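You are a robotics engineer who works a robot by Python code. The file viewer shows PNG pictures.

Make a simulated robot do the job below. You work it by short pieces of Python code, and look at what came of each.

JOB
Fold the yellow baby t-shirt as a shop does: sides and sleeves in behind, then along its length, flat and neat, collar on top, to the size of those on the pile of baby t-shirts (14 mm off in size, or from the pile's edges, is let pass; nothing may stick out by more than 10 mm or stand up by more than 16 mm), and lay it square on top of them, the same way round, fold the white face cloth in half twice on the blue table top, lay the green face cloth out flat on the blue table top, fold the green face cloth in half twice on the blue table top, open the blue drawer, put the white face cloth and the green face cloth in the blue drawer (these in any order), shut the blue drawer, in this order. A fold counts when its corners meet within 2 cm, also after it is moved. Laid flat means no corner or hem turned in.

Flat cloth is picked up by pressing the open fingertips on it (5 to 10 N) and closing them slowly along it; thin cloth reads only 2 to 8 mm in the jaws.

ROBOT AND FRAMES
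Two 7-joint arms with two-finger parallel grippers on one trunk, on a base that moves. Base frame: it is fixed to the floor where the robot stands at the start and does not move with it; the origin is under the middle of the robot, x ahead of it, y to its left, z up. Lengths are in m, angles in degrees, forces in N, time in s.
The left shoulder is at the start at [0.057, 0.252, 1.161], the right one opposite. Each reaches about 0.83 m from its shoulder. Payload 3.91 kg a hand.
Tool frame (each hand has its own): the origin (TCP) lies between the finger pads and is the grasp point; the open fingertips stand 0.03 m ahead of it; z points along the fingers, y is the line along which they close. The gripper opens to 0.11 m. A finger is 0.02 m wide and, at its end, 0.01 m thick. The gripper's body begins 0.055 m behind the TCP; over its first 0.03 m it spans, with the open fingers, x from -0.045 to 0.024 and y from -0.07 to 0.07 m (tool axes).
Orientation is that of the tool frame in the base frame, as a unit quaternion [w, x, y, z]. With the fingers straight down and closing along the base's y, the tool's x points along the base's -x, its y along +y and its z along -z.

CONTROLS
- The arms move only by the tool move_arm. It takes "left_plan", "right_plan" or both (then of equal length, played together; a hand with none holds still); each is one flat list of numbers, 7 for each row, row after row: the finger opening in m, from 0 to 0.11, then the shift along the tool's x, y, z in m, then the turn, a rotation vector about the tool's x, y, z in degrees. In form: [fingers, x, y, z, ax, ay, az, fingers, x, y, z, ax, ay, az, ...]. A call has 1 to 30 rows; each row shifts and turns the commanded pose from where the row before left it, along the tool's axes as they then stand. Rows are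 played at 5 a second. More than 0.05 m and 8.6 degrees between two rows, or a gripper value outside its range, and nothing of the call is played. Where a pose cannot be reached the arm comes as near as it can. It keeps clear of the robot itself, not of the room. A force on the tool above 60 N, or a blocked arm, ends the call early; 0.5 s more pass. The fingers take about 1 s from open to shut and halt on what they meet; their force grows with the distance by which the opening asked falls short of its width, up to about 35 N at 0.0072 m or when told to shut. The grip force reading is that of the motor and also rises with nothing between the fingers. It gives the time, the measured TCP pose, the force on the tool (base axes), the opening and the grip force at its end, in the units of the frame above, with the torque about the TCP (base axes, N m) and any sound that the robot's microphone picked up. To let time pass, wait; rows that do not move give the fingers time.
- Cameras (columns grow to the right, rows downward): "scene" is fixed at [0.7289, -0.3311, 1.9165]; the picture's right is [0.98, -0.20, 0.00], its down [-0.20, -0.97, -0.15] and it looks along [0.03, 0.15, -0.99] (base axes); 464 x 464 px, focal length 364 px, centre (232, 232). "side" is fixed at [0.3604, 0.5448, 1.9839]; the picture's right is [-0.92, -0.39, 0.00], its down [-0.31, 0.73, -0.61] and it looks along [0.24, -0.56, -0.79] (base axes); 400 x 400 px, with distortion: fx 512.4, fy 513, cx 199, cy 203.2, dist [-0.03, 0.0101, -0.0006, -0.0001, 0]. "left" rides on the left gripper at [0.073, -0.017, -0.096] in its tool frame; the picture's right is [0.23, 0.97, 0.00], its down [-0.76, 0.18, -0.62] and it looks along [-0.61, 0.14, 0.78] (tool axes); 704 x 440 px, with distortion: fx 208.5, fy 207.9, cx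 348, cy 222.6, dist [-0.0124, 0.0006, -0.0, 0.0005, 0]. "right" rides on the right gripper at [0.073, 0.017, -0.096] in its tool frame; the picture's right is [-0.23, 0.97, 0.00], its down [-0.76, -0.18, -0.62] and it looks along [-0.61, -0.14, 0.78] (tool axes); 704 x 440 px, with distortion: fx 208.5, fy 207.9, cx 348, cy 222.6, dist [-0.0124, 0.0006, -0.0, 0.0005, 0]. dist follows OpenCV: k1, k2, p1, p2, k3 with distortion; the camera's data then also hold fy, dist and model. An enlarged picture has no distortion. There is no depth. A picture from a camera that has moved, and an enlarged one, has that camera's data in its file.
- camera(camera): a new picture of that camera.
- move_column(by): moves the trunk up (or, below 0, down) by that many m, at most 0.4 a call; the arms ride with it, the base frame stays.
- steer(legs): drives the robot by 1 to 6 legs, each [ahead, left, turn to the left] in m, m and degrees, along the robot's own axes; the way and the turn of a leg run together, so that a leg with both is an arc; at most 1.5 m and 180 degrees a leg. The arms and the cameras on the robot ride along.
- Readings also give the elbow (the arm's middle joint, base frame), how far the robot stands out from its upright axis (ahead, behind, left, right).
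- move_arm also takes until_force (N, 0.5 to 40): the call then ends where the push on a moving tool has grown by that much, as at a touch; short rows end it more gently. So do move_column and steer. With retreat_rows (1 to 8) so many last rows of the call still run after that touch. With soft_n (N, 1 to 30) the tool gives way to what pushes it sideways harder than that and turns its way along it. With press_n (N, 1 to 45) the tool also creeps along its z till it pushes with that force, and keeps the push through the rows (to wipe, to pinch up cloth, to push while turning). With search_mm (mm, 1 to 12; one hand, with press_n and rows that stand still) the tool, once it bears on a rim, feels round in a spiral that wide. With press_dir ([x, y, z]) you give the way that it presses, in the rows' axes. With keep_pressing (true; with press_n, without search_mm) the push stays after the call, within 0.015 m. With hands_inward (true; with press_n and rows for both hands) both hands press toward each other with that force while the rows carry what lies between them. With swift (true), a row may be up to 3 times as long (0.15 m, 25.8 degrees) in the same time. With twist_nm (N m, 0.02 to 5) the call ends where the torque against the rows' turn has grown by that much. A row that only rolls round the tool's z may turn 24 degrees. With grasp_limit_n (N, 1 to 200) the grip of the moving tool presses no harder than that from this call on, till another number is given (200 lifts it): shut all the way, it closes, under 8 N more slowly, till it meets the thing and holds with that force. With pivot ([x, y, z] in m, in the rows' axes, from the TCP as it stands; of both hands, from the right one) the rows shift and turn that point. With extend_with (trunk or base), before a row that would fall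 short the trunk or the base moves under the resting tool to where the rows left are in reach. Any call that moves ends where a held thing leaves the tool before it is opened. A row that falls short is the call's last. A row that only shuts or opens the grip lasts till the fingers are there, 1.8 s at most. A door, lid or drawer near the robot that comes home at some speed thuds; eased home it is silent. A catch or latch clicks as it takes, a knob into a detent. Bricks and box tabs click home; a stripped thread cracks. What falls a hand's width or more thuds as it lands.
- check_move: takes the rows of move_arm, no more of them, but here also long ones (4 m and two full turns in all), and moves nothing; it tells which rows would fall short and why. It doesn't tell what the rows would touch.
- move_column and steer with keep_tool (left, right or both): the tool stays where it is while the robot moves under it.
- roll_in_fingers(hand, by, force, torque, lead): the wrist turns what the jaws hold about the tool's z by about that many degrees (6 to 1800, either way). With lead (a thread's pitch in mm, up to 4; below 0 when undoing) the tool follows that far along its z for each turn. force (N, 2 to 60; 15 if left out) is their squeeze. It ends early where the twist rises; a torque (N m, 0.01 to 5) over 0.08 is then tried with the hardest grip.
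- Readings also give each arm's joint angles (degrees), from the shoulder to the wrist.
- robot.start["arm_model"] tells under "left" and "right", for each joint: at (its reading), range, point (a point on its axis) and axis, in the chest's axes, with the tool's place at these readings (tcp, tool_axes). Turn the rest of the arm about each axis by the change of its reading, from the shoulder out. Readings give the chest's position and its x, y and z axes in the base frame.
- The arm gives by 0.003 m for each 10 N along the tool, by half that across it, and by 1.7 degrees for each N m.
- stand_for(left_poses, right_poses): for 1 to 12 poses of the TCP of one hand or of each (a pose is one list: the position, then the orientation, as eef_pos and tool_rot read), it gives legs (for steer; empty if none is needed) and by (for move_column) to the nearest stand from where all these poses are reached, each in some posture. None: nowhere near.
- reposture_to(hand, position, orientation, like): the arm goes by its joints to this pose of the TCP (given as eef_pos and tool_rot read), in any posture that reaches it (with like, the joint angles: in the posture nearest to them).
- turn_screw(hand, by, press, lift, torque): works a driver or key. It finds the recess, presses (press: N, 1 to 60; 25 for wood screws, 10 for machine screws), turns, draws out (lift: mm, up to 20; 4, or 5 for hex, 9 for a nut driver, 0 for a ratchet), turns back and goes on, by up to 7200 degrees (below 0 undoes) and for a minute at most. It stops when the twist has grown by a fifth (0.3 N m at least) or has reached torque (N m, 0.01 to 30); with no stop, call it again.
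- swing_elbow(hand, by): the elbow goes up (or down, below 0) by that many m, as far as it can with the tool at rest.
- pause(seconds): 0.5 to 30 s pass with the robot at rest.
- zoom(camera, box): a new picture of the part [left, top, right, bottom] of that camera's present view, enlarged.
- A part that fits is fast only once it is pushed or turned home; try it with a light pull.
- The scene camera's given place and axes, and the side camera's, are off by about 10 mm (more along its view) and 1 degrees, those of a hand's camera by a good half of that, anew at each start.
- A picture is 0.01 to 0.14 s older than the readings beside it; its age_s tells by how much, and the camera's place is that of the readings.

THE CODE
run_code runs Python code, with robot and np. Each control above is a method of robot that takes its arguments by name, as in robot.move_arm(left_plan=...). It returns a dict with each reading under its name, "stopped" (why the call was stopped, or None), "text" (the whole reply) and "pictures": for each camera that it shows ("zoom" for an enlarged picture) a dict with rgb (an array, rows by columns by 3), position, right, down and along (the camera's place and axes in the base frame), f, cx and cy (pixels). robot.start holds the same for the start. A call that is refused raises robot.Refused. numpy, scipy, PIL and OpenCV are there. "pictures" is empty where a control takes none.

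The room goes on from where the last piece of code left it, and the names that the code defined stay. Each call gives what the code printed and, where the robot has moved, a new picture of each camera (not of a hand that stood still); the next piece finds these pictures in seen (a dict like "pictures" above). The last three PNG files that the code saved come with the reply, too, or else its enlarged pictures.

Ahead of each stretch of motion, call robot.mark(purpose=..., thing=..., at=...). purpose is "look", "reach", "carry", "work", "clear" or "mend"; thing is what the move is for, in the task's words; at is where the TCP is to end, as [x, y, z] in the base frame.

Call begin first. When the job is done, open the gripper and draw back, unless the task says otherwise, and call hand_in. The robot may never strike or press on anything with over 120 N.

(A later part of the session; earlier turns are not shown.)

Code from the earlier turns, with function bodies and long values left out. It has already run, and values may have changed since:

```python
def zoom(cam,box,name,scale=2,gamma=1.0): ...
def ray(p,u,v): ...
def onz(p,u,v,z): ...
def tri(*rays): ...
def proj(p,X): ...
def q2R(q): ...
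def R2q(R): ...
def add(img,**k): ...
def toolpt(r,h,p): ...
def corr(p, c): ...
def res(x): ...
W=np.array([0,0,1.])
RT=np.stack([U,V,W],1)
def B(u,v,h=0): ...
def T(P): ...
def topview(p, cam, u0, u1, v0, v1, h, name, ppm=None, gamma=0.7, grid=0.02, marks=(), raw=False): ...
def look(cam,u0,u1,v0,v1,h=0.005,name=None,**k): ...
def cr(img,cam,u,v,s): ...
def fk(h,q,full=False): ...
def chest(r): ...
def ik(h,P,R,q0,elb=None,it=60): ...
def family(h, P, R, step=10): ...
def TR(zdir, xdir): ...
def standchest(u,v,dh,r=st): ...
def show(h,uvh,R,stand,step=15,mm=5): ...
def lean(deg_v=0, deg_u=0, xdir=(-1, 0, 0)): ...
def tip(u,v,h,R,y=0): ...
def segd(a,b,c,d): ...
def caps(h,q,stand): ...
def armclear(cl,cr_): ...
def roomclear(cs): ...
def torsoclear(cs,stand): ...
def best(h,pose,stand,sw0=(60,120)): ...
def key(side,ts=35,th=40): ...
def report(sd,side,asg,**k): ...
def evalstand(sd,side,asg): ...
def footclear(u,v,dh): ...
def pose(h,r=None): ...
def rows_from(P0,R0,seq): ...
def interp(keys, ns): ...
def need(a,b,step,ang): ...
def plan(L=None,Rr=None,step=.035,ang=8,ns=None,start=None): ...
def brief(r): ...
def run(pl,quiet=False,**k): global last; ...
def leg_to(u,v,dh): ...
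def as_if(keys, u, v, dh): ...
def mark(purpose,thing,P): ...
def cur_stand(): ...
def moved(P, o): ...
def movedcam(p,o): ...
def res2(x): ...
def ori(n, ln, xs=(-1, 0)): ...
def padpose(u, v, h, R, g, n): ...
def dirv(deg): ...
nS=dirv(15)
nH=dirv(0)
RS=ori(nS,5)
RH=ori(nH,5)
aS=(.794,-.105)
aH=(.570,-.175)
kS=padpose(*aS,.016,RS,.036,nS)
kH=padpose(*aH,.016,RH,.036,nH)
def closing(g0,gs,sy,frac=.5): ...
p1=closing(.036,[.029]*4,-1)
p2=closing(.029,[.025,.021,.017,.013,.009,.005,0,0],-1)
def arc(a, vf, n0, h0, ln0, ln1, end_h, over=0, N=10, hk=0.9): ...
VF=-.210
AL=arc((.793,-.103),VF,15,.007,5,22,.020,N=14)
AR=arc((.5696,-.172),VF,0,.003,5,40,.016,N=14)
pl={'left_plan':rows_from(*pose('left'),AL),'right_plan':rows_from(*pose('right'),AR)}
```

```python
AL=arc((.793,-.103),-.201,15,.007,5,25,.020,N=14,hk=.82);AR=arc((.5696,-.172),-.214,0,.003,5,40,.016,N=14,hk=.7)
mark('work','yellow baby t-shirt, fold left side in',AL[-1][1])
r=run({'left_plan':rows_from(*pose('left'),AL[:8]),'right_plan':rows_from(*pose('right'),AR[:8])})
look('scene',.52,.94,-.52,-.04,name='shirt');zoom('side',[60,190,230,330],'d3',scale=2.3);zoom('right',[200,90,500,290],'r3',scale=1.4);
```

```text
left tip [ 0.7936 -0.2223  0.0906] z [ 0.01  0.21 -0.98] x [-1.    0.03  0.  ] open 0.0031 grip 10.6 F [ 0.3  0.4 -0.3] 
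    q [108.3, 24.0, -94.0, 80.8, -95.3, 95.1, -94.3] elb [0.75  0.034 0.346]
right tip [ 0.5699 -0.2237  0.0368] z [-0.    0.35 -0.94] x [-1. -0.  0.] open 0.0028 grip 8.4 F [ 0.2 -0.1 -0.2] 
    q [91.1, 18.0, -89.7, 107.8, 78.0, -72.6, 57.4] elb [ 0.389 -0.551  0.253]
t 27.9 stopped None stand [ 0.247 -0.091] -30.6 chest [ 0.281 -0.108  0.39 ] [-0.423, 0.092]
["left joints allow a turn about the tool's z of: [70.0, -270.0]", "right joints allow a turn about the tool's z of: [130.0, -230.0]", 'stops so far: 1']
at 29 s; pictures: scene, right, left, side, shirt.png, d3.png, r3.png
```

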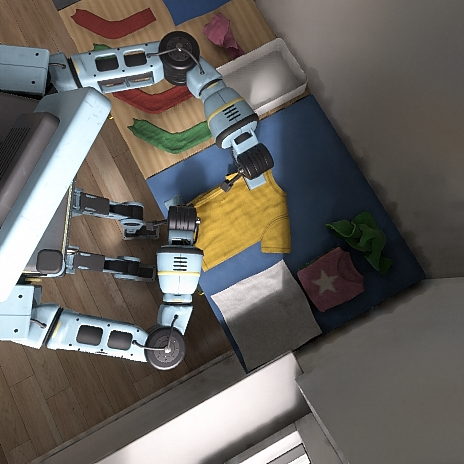

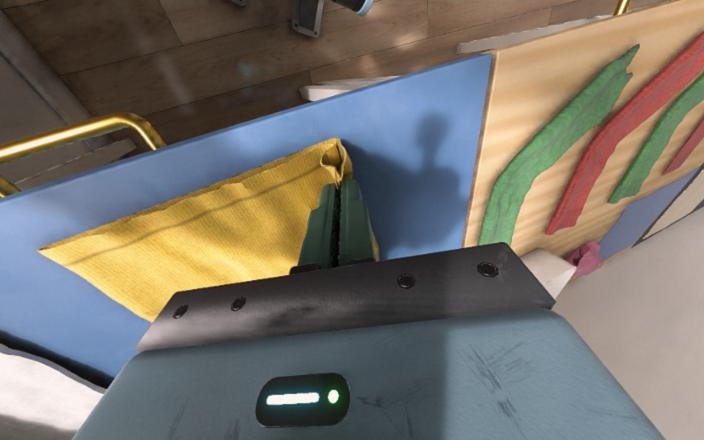

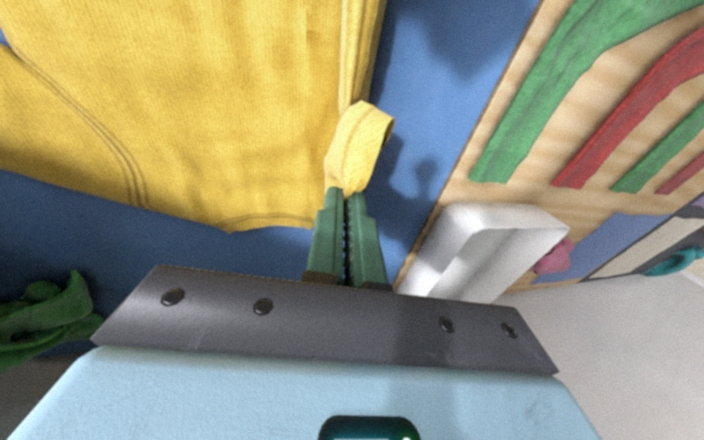

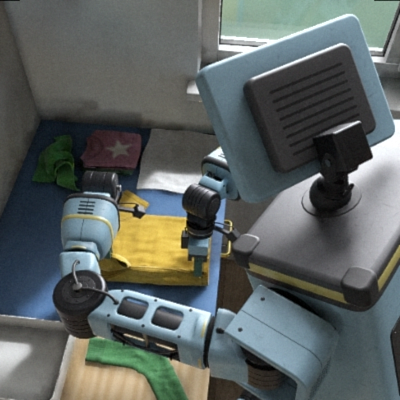

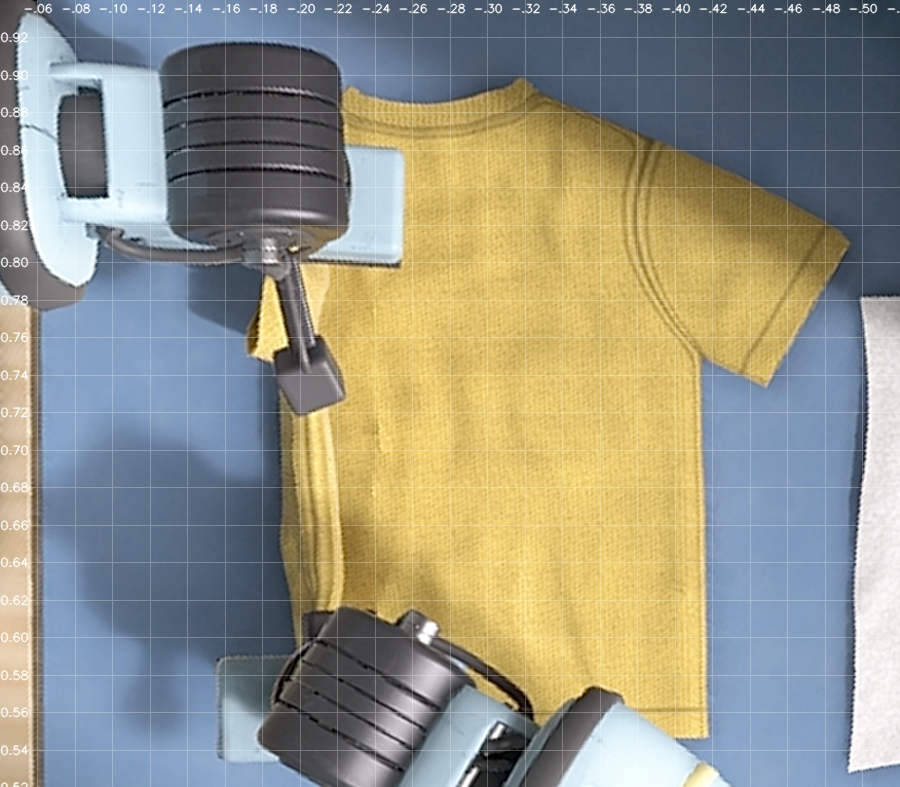

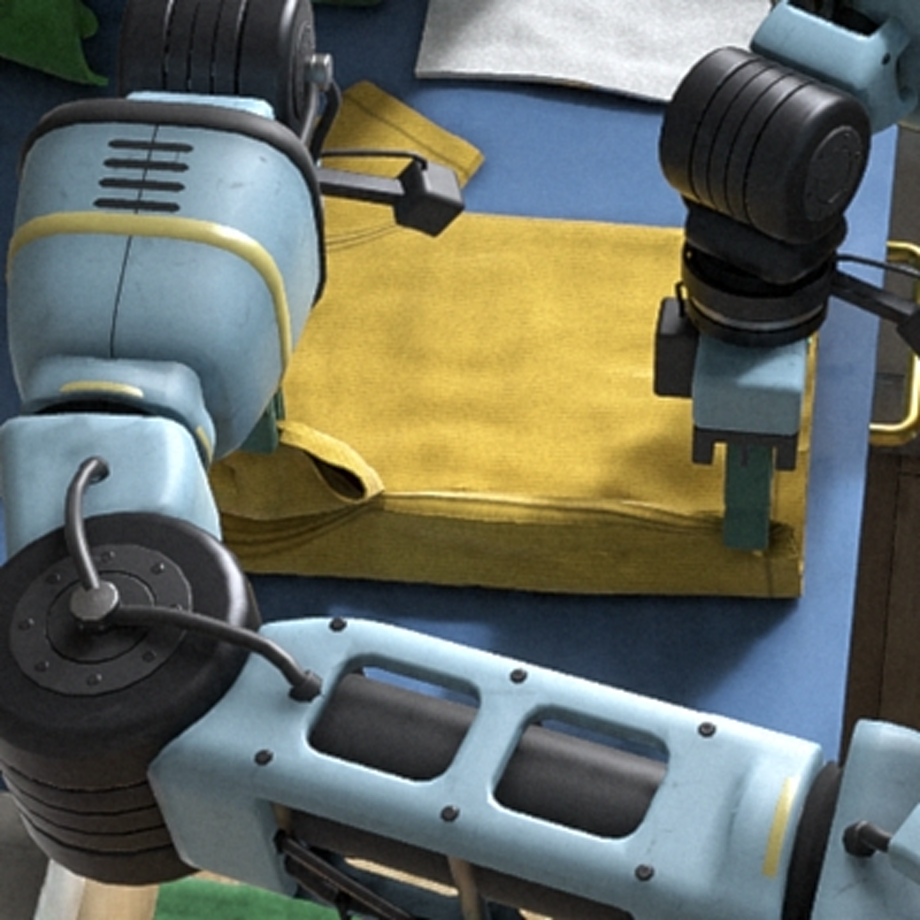

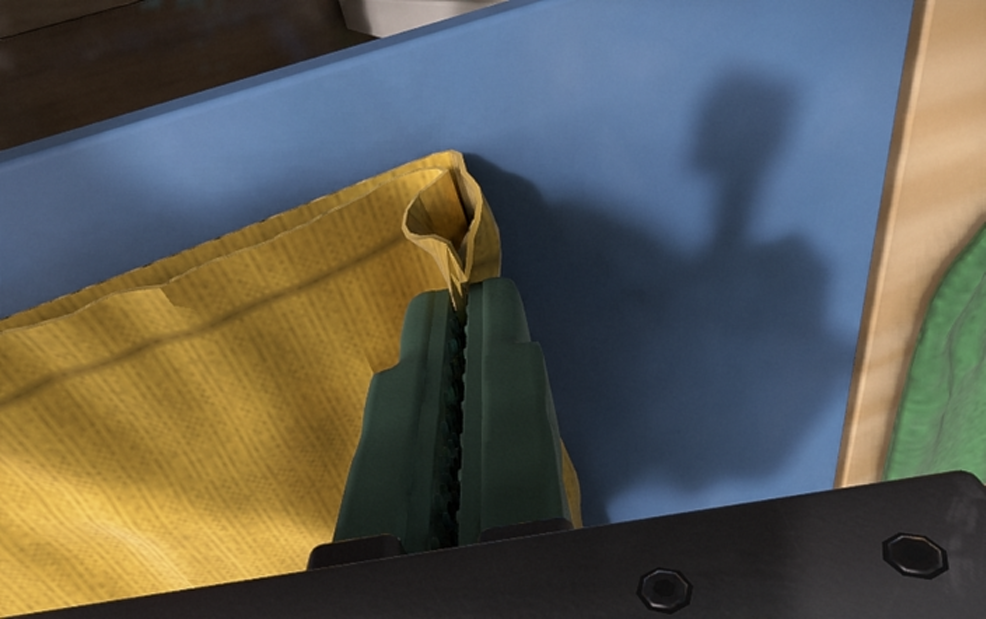

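```python
r=run({'left_plan':rows_from(*pose('left'),AL[8:]),'right_plan':rows_from(*pose('right'),AR[8:])})
look('side',.52,.94,-.52,-.04,name='shirt2');look('scene',.52,.94,-.52,-.04,name='shirt');zoom('right',[200,90,500,290],'r3',scale=1.4);
```

```text
left tip [ 0.7928 -0.2999  0.0199] z [ 0.11  0.41 -0.91] x [-0.97  0.26  0.  ] open 0.0031 grip 10.0 F [ 0.  -0.2  0.3] 
    q [102.4, -3.9, -102.3, 41.7, -100.9, 95.9, -116.5] elb [ 0.675 -0.109  0.306]
right tip [ 0.5698 -0.2568  0.0158] z [ 0.    0.64 -0.77] x [-1.  0.  0.] open 0.0028 grip 8.7 F [-0.2  0.1  0. ] 
    q [82.0, 28.7, -83.8, 101.8, 93.1, -61.5, 32.7] elb [ 0.325 -0.583  0.219]
t 30.3 stopped None stand [ 0.247 -0.091] -30.6 chest [ 0.281 -0.109  0.389] [-0.423, 0.092]
["left joints allow a turn about the tool's z of: [50.0, -290.0]", "right joints allow a turn about the tool's z of: [140.0, -200.0]", 'stops so far: 1']
at 30 s; pictures: scene, right, left, side, shirt2.png, shirt.png, r3.png
```

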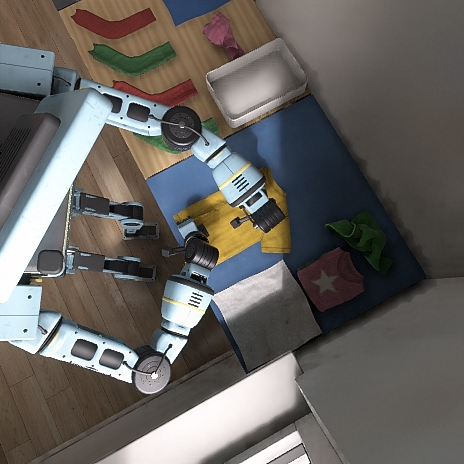

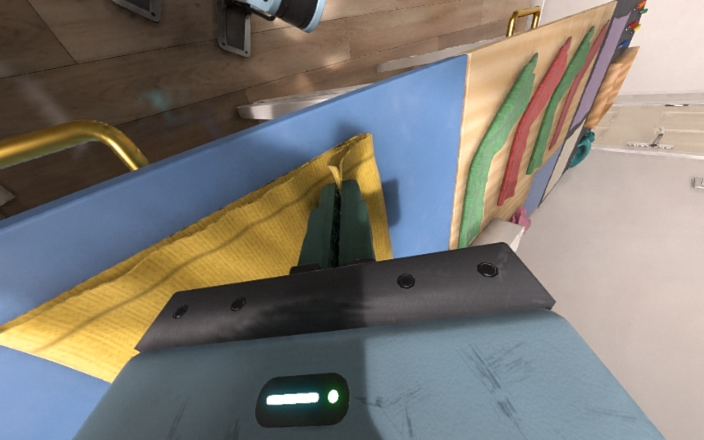

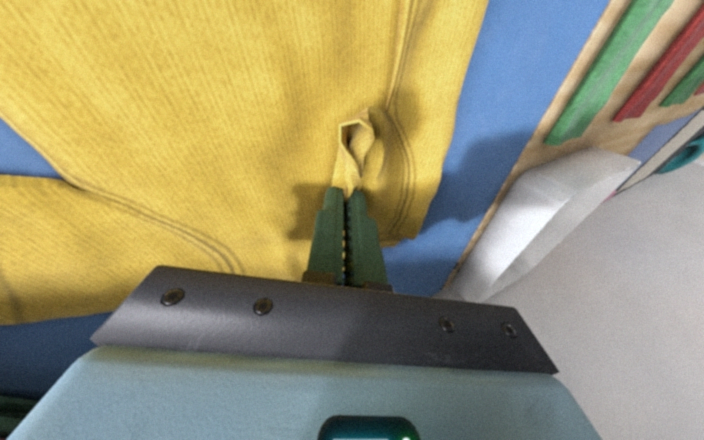

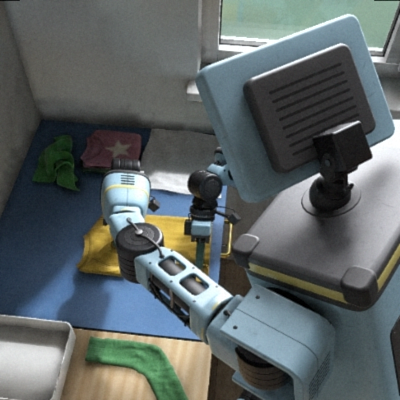

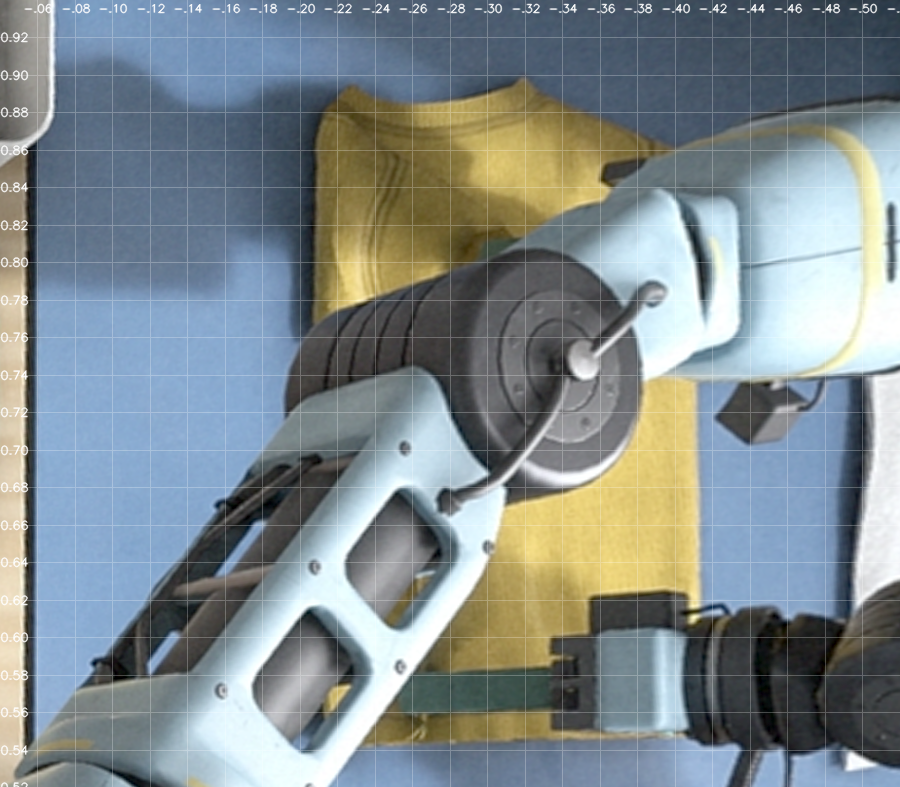

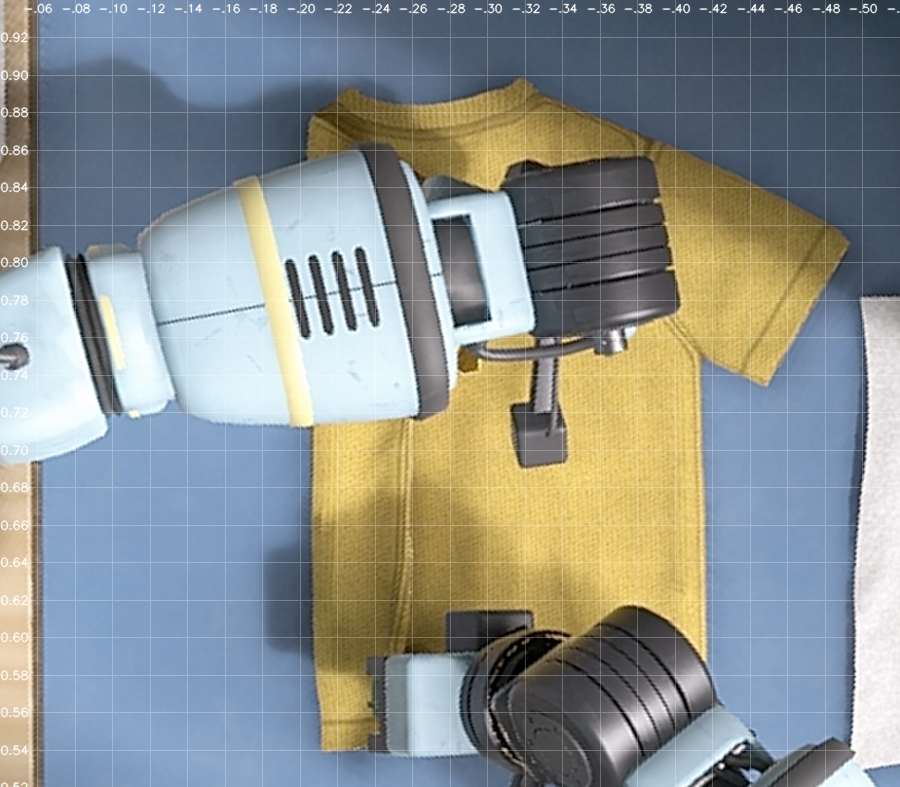

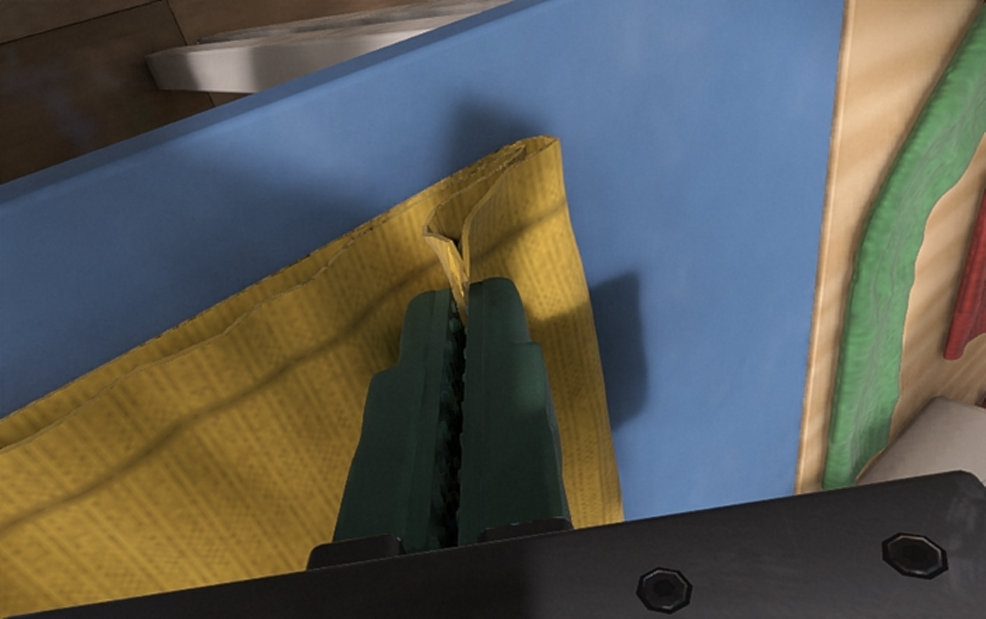

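```python
zoom('left',[250,70,480,260],'l3',scale=1.4)
RSe=AL[-1][2];RHe=AR[-1][2]
mark('clear','yellow baby t-shirt, left side',B(.79,-.35,.07))
KL=[(0,*tip(.793,-.295,.018,RSe)),(.018,*tip(.793,-.293,.019,RSe)),(.018,*tip(.790,-.325,.019,RSe)),(.022,*tip(.785,-.350,.04,ori(dirv(-10),-12)))]
KR=[(0,*tip(.570,-.257,.015,RHe)),(.016,*tip(.570,-.255,.018,RHe)),(.016,*tip(.570,-.285,.018,RHe)),(.022,*tip(.570,-.315,.04,ori(dirv(0),-25)))]
pl=plan(KL,KR,ns=[1,4,4,4]);print(robot.check_move(**pl)['text'])
r=run(pl)
zoom('left',[200,40,560,280],'l4',scale=1.4);zoom('right',[200,90,500,290],'r3',scale=1.4);
```

```text
every row is in reach
left tip [ 0.7848 -0.3504  0.0396] z [ 0.04  0.21 -0.98] x [-0.98  0.18  0.  ] open 0.0221 grip 0.1 F [-0.1  0.2 -0.3] 
    q [103.9, -4.0, -96.4, 41.0, -97.4, 89.7, -113.3] elb [ 0.677 -0.111  0.317]
right tip [ 0.5699 -0.3154  0.0399] z [-0.    0.43 -0.9 ] x [-1.  0.  0.] open 0.023 grip 0.0 F [ 0.1 -0.   0. ] 
    q [90.3, 31.4, -85.3, 106.4, 87.0, -71.0, 40.6] elb [ 0.33  -0.602  0.26 ]
t 33.3 stopped None stand [ 0.247 -0.091] -30.6 chest [ 0.281 -0.109  0.389] [-0.423, 0.092]
["left joints allow a turn about the tool's z of: [60.0, -290.0]", "right joints allow a turn about the tool's z of: [130.0, -210.0]", 'stops so far: 1']
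at 33 s; pictures: scene, right, left, side, l3.png, l4.png, r3.png
```

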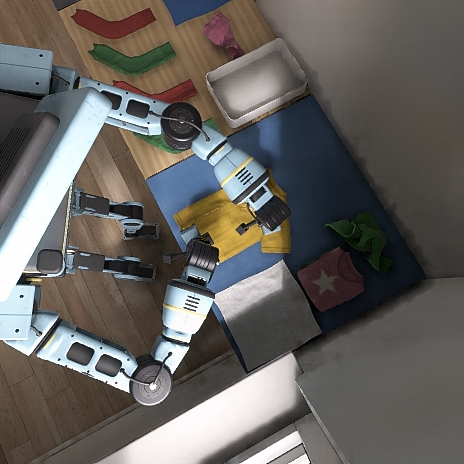

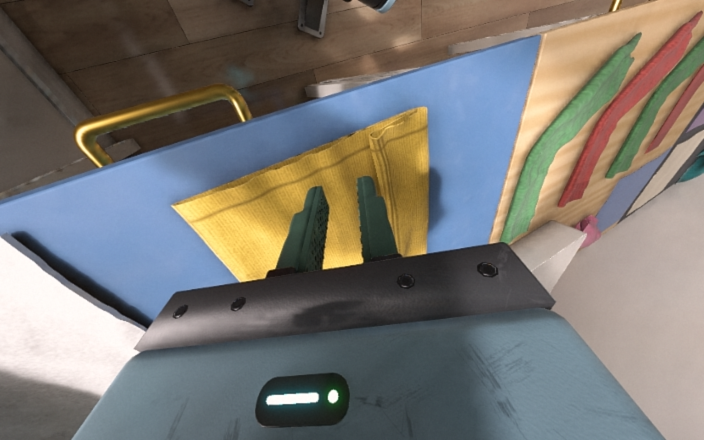

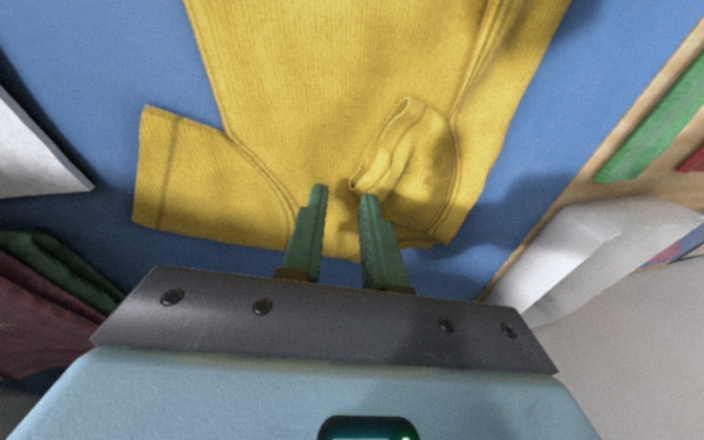

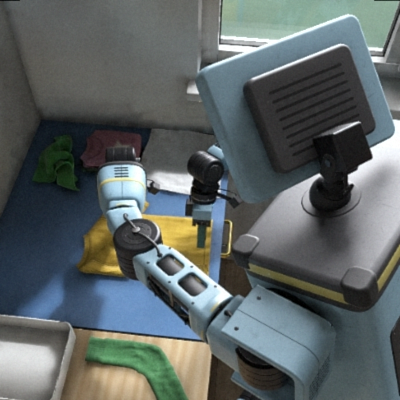

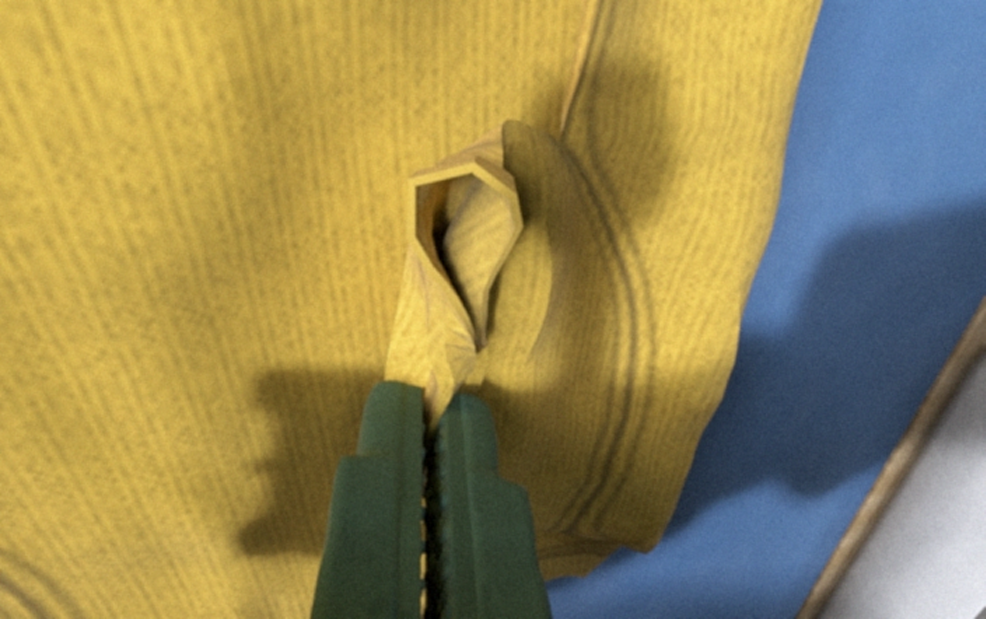

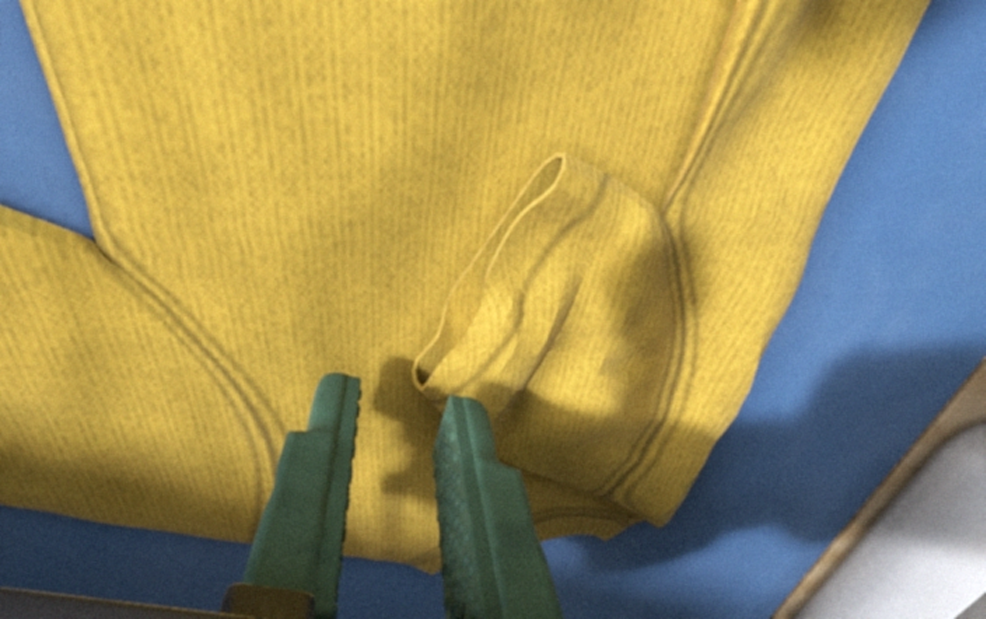

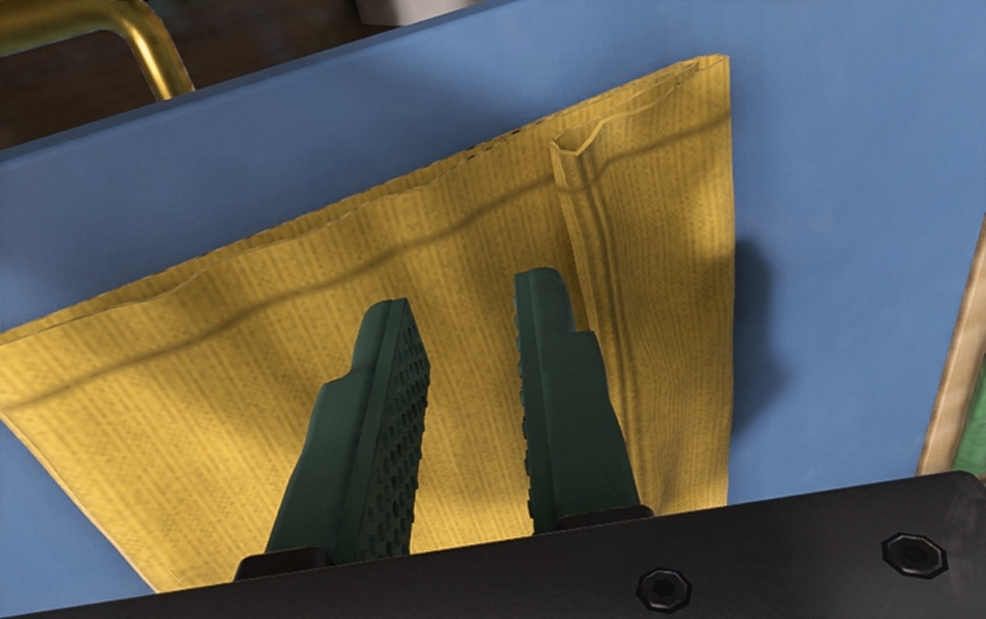

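```python
look('scene',.52,.94,-.52,-.04,name='shirt')
look('left',.64,.92,-.52,-.16,name='lt',h=.007,gamma=1)
def ev(sd,seq,sws=(75,90,105,120)):
    vals=[]
    for pl_,pr_ in seq:
        row=[]
        for h,ps in(('left',pl_),('right',pr_)):
            if ps is None: continue
            c,cR=sd;F=[f for f in family(h,cR.T@(ps[0]-c),cR.T@ps[1],15) if f[0] in sws and f[1][5]<0]
            if not F: return None
            f=max(F,key=lambda f:f[2]);row.append((f,caps(h,f[1],sd)))
        vals.append([min(a[0][2] for a in row),min(a[0][1][3] for a in row),min(roomclear(a[1][:2]) for a in row),min(torsoclear(a[1],sd) for a in row),armclear(row[0][1],row[1][1]) if len(row)>1 else 9])
    return np.min(vals,0)
nS=-dirv(-15)
seq=[(tip(.793,-.468,.006,ori(nS,3)),tip(.57,-.41,.003,ori((0,-1),5))),(tip(.795,-.25,.02,ori(dirv(15),35)),tip(.57,-.31,.016,ori((0,1),40)))]
for u,v in((.255,-.16),(.26,-.18),(.267,-.20),(.275,-.22),(.285,-.24)):
    for dh in(-35,-30,-25,-20,-15):
        e=ev(standchest(u,v,dh),seq)
        if e is not None: print(u,v,dh,e.round(3))
```

```text
0.255 -0.16 -35 [ 0.676 41.263  0.067  0.003  0.069]
0.26 -0.18 -30 [ 2.062 39.176  0.057  0.006  0.069]
0.267 -0.2 -25 [ 3.311 37.934 -0.005  0.009  0.069]
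0.275 -0.22 -25 [ 0.194 50.408 -0.014  0.002  0.069]
0.275 -0.22 -20 [ 4.367 37.304 -0.011  0.011  0.069]
0.285 -0.24 -20 [ 1.111 50.55  -0.018  0.004  0.069]
0.285 -0.24 -15 [ 5.22  37.876 -0.056  0.013  0.069]
at 33 s; pictures: shirt.png, lt.png
```

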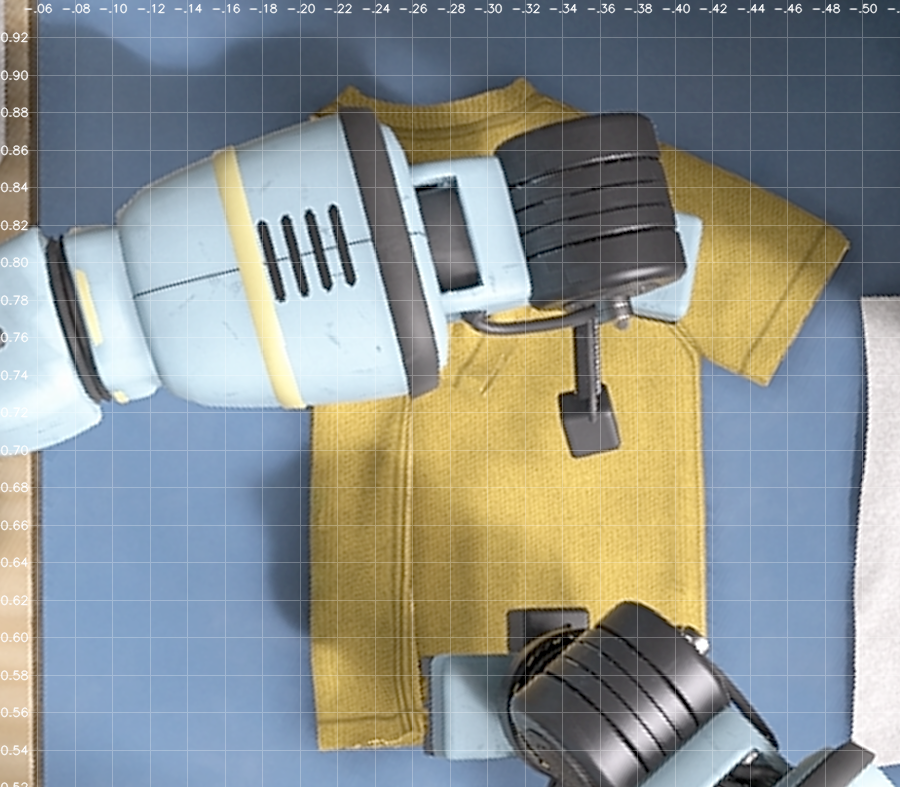

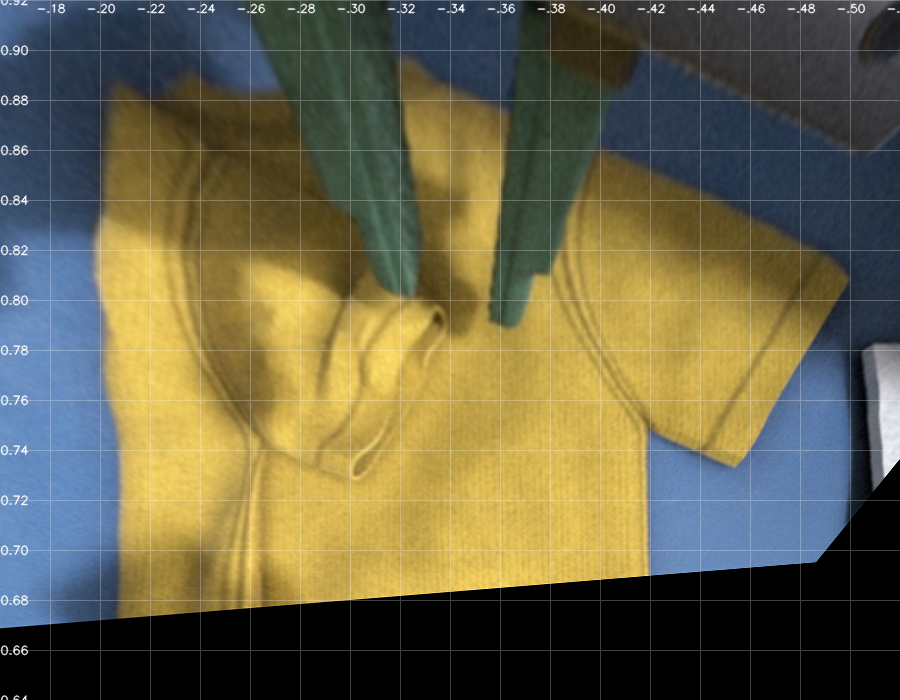

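```python
def sim(h,q0,seq,stand=None,sub=2):
    c,cR=stand or cur_stand();q=np.array(q0,float);out=[]
    for g,P,R in seq:
        q,e=ik(h,cR.T@(P-c),cR.T@R,q);out.append((q.copy(),e))
    return out
o=sim('right',[95.3,-5.2,-101.8,97.3,68.5,-87.5,75.5],AR);print(o[7][0].round(1),o[-1][0].round(1))
o=sim('left',[97.1,53.2,-94.9,105.2,-106.2,70.1,-79.8],AL);print(o[7][0].round(1),o[-1][0].round(1))
print('seen right [91.1, 18.0, -89.7, 107.8, 78.0, -72.6, 57.4] [82.0, 28.7, -83.8, 101.8, 93.1, -61.5, 32.7]')
print('seen left [108.3, 24.0, -94.0, 80.8, -95.3, 95.1, -94.3] [102.4, -3.9, -102.3, 41.7, -100.9, 95.9, -116.5]')
sd=standchest(.262,-.185,-28)
show('right',(.57,-.41,.033),ori((0,-1),5),sd);P,R=tip(.57,-.31,.016,ori((0,1),40));show('right',T(P),R,sd,mm=0)
```

```text
[ 91.9  18.  -90.  108.1  78.4 -72.3  57.9] [ 81.8  28.7 -83.5 101.8  93.2 -61.6  32.4]
[109.2  24.3 -94.8  81.4 -94.5  94.6 -94.1] [ 102.8   -3.6 -103.2   42.3 -100.    95.5 -116.2]
seen right [91.1, 18.0, -89.7, 107.8, 78.0, -72.6, 57.4] [82.0, 28.7, -83.8, 101.8, 93.1, -61.5, 32.7]
seen left [108.3, 24.0, -94.0, 80.8, -95.3, 95.1, -94.3] [102.4, -3.9, -102.3, 41.7, -100.9, 95.9, -116.5]
right (0.57, -0.41, 0.033)
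   60 [  64   21  -62  112   51 -105   45] m9 elb [ 0.34 -0.62  0.14]
   60 [  64   21  -62  112 -129  105 -135] m9 elb [ 0.34 -0.62  0.14]
   75 [ 76  25 -76 112  60 -95  52] m20 elb [ 0.36 -0.65  0.19]
   75 [  76   25  -76  112 -120   95 -128] m20 elb [ 0.36 -0.65  0.19]
   90 [ 89  26 -91 112  67 -83  58] m31 elb [ 0.39 -0.67  0.25]
   90 [  89   26  -91  112 -113   83 -122] m31 elb [ 0.39 -0.67  0.25]
   105 [ 102   25 -105  112   74  -71   63] m31 elb [ 0.41 -0.68  0.31]
   105 [ 102   25 -105  112 -106   71 -117] m31 elb [ 0.41 -0.68  0.31]
   120 [ 114   20 -119  112   80  -59   66] m27 elb [ 0.44 -0.66  0.37]
   120 [ 114   20 -119  112 -100   59 -114] m27 elb [ 0.44 -0.66  0.37]
   135 [ 125   13 -131  112   87  -46   67] m15 elb [ 0.46 -0.64  0.42]
   135 [ 125   13 -131  112  -93   46 -113] m15 elb [ 0.46 -0.64  0.42]
   150 [ 133    5 -141  112   95  -33   67] m5 elb [ 0.48 -0.59  0.46]
   150 [ 133    5 -141  112  -85   33 -113] m5 elb [ 0.48 -0.59  0.46]
right [ 0.57   -0.2907  0.039 ]
   120 [ 102  -20 -116   89   75 -109   86] m3 elb [ 0.52 -0.45  0.3 ]
   120 [ 102  -20 -116   89 -105  109  -94] m3 elb [ 0.52 -0.45  0.3 ]
at 33 s; pictures: none, as the robot has not moved
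```

```python
mark('reach','yellow baby t-shirt, right side and sleeve',B(.793,-.465,.05))
last=robot.swing_elbow(hand='right',by=0.08)
last=robot.steer(legs=[leg_to(.260,-.183,-28)]);brief(last)
```

```text
left tip [ 0.7998 -0.3908  0.0396] z [ 0.03  0.21 -0.98] x [-0.99  0.15  0.  ] open 0.0221 grip 0.0 F [0.3 0.4 0. ] 
    q [103.8, -4.0, -96.4, 40.8, -97.5, 89.7, -113.4] elb [ 0.685 -0.156  0.317]
right tip [ 0.5842 -0.3617  0.0394] z [-0.01  0.42 -0.91] x [-1.   -0.03  0.  ] open 0.023 grip 0.1 F [-0.3  0.2  0. ] 
    q [109.2, 29.1, -108.7, 106.3, 99.4, -53.5, 39.6] elb [ 0.382 -0.66   0.344]
t 38.5 stopped stopped in leg 1: the robot was blocked (the scanner: something stands in the base's way); the commanded pose is now the measured one stand [ 0.252 -0.144] -28.9 chest [ 0.289 -0.163  0.389] [-0.423, 0.091]
['stops so far: 2', "stopped in leg 1: the robot was blocked (the scanner: something stands in the base's way); the commanded pose is now the measured one"]
at 39 s; pictures: scene, right, left, side
```

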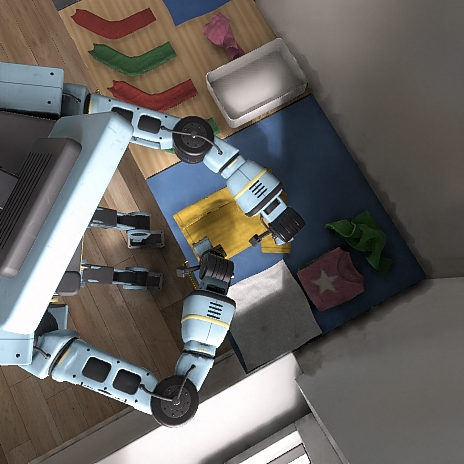

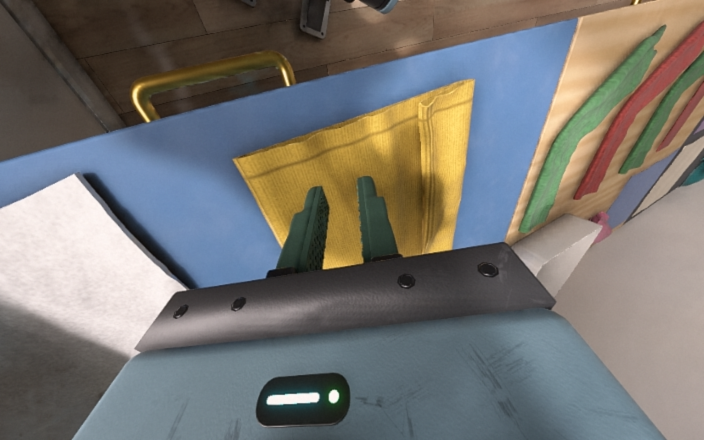

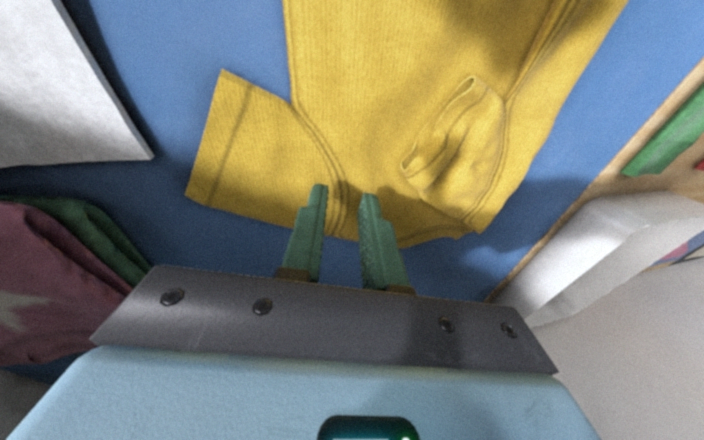

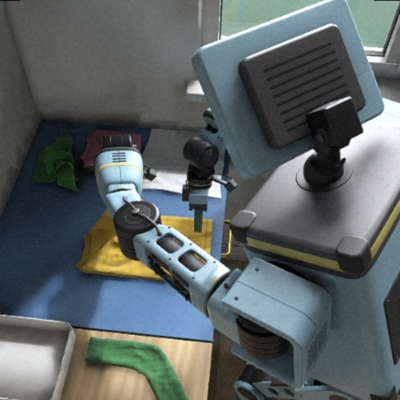

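```python
for s_ in((.250,-.19,-27),(.250,-.20,-25),(.250,-.195,-26)): print(s_,ev(standchest(*s_),seq))
last=robot.steer(legs=[leg_to(.250,-.195,-26)]);brief(last)
look('left',.68,.92,-.54,-.26,name='lt',h=.005,gamma=1,grid=.01);look('right',.52,.66,-.47,-.19,name='rt',h=.004,gamma=1,grid=.01);
```

```text
(0.25, -0.19, -27) [ 2.7042 29.7354  0.0562  0.0074  0.0693]
(0.25, -0.2, -25) [ 2.8634 28.772  -0.0008  0.0077  0.0693]
(0.25, -0.195, -26) [ 2.7845 29.2649  0.0551  0.0075  0.0693]
left tip [ 0.8084 -0.4159  0.0396] z [ 0.02  0.21 -0.98] x [-0.99  0.1   0.  ] open 0.0221 grip 0.0 F [-0.1 -0.1  0.2] 
    q [103.8, -4.0, -96.4, 40.8, -97.5, 89.7, -113.4] elb [ 0.682 -0.186  0.317]
right tip [ 0.5919 -0.3971  0.0394] z [-0.03  0.42 -0.91] x [-1.   -0.08  0.  ] open 0.023 grip 0.0 F [-0.  -0.1 -0.2] 
    q [109.2, 29.1, -108.7, 106.3, 99.4, -53.5, 39.6] elb [ 0.404 -0.704  0.344]
t 40.0 stopped None stand [ 0.247 -0.199] -26.3 chest [ 0.288 -0.214  0.389] [-0.423, 0.091]
['stops so far: 2']
at 40 s; pictures: scene, right, left, side, lt.png, rt.png
```

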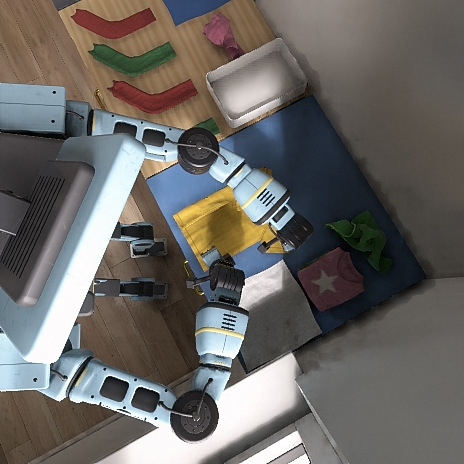

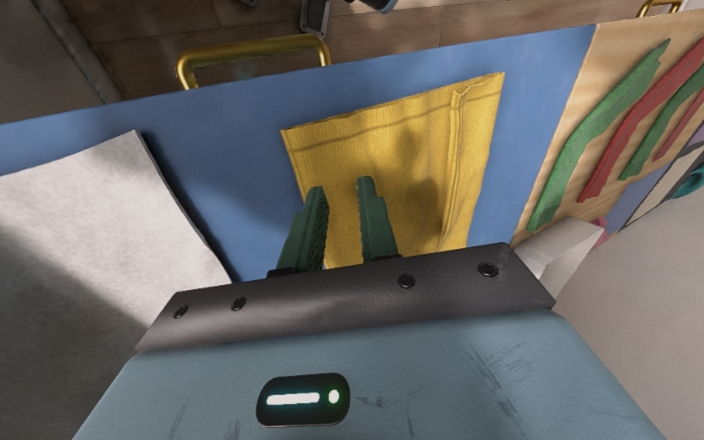

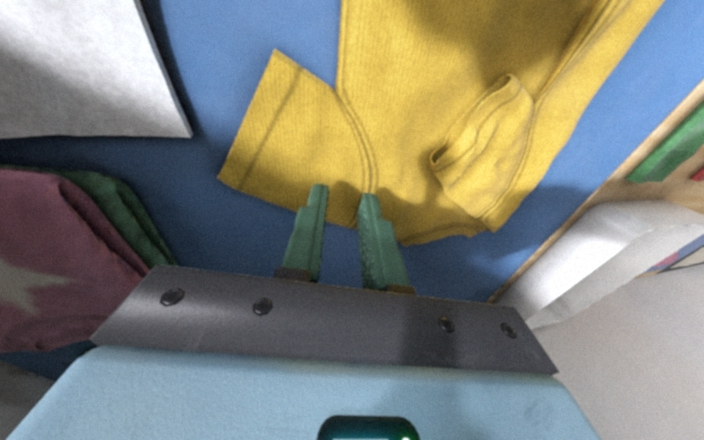

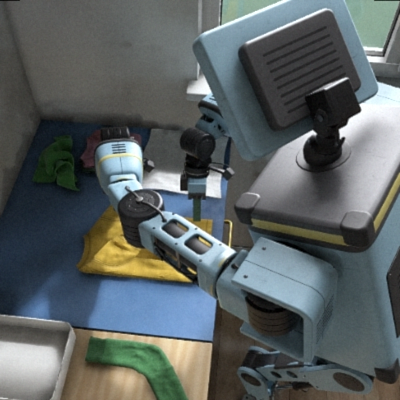

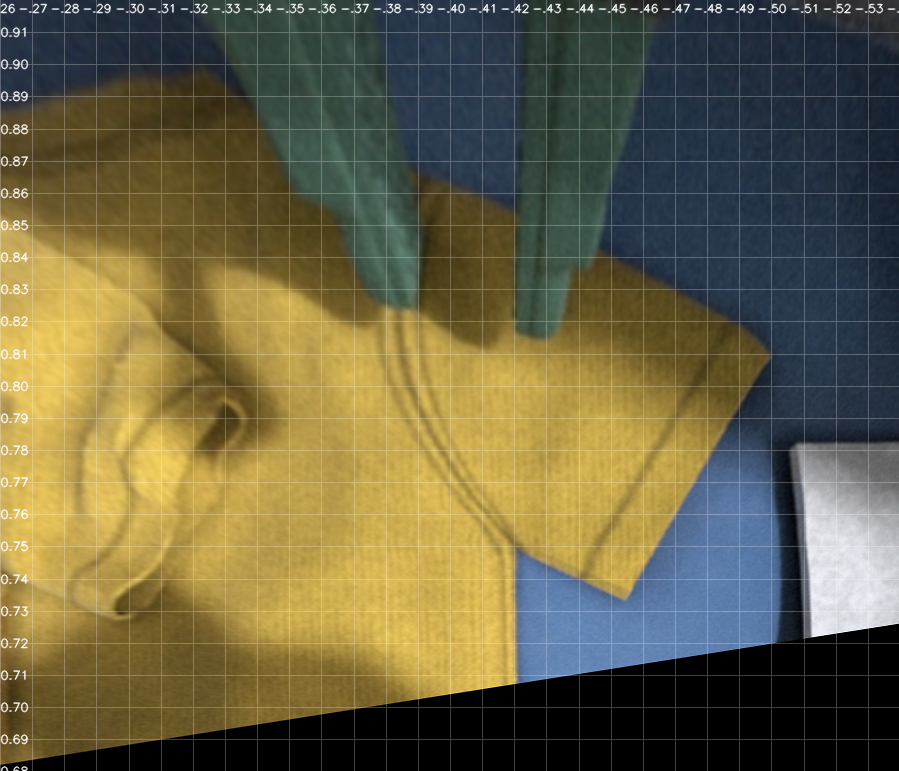

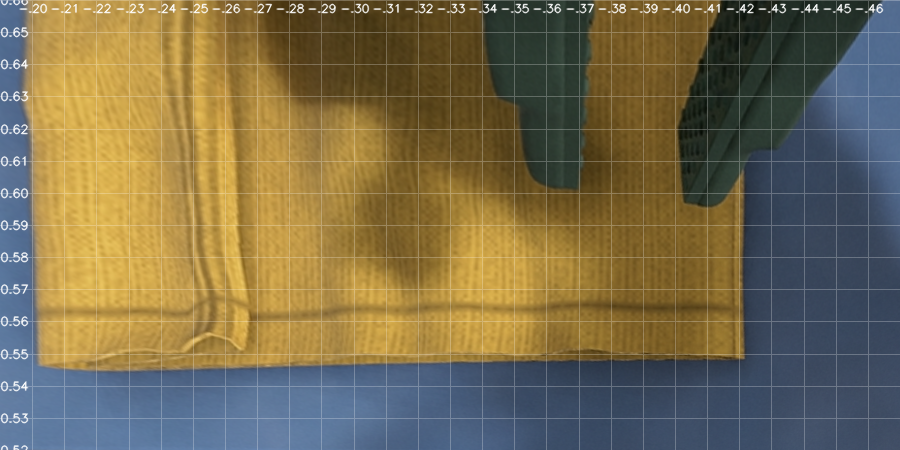

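```python
nS=-dirv(-25);nH=np.array([0,-1.]);RS=ori(nS,4);RH=ori(nH,5);print(nS)
aS=np.array((.777,-.480))-.021*nS;aH=(.572,-.400)
kS=padpose(*aS,.018,RS,.029,nS);kH=padpose(*aH,.014,RH,.030,nH)
mS=padpose(*(aS+[.003,.004]),.032,RS,.029,nS);mH=padpose(aH[0],aH[1],.028,RH,.030,nH)
pl=plan([mS,kS],[mH,kH],ns=[7,2]);print(robot.check_move(**pl)['text'])
c,cR=cur_stand()
for h,ks in(('left',[mS,kS]),('right',[mH,kH])):
    o=sim(h,last[h+'_joint angles'],interp([(0,*pose(h))]+ks,[7,2]));cs=caps(h,o[-1][0],(c,cR));print(o[-1][0].round(),o[-1][1],T(cs[0][1]),roomclear(cs[:2]))
mark('reach','yellow baby t-shirt, right side and sleeve',kS[1])
r=run(pl)
r=run({'left_plan':[.029,0,0,0,0,0,0]*7,'right_plan':[.030,0,0,0,0,0,0]*7},press_n=6)
zoom('left',[250,110,450,260],'l3',scale=1.4);zoom('right',[250,110,450,260],'r3',scale=1.4);
```

```text
[-0.4226 -0.9063]
every row is in reach
[ 101.   -9.  -95.   37.  -98.   81. -131.] 6.411762305057339e-06 [ 0.6613 -0.2085  0.3043] 0.1865324629239426
[ 115.   21. -118.  112.   82.  -60.   66.] 3.1643097175415426e-07 [ 0.4373 -0.6752  0.3696] 0.11670567206148941
left tip [ 0.7796 -0.4733  0.0165] z [ 0.03  0.06 -1.  ] x [-0.9   0.43 -0.  ] open 0.0291 grip 0.1 F [-0.4 -0.1  0.2] 
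    q [101.2, -8.7, -95.4, 38.1, -98.0, 80.5, -130.5] elb [ 0.663 -0.206  0.304]
right tip [ 0.5715 -0.4142  0.0125] z [-0.    0.09 -1.  ] x [-1. -0.  0.] open 0.0291 grip 0.1 F [ 0.   0.  -0.1] 
    q [114.8, 21.4, -117.8, 112.2, 81.6, -59.6, 65.8] elb [ 0.437 -0.675  0.369]
t 42.1 stopped None stand [ 0.247 -0.199] -26.3 chest [ 0.288 -0.213  0.389] [-0.423, 0.091]
["left joints allow a turn about the tool's z of: [40.0, -300.0]", "right joints allow a turn about the tool's z of: [110.0, -240.0]", 'stops so far: 2']
left tip [ 0.7798 -0.473   0.0066] z [ 0.03  0.05 -1.  ] x [-0.9   0.43 -0.  ] open 0.0291 grip 0.0 F [-0.3  1.1  8.2] 
    q [100.1, -9.4, -95.7, 36.1, -98.3, 79.3, -131.6] elb [ 0.659 -0.208  0.299]
right tip [ 0.5714 -0.4139  0.0025] z [ 0.    0.09 -1.  ] x [-1. -0. -0.] open 0.0291 grip 0.5 F [-0.5 -1.6  7.3] 
    q [113.5, 20.9, -118.3, 111.2, 80.3, -59.2, 66.0] elb [ 0.438 -0.673  0.362]
t 43.6 stopped None stand [ 0.247 -0.199] -26.3 chest [ 0.287 -0.213  0.389] [-0.423, 0.091]
["left joints allow a turn about the tool's z of: [40.0, -300.0]", "right joints allow a turn about the tool's z of: [110.0, -240.0]", 'stops so far: 2']
at 44 s; pictures: scene, right, left, side, l3.png, r3.png
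```

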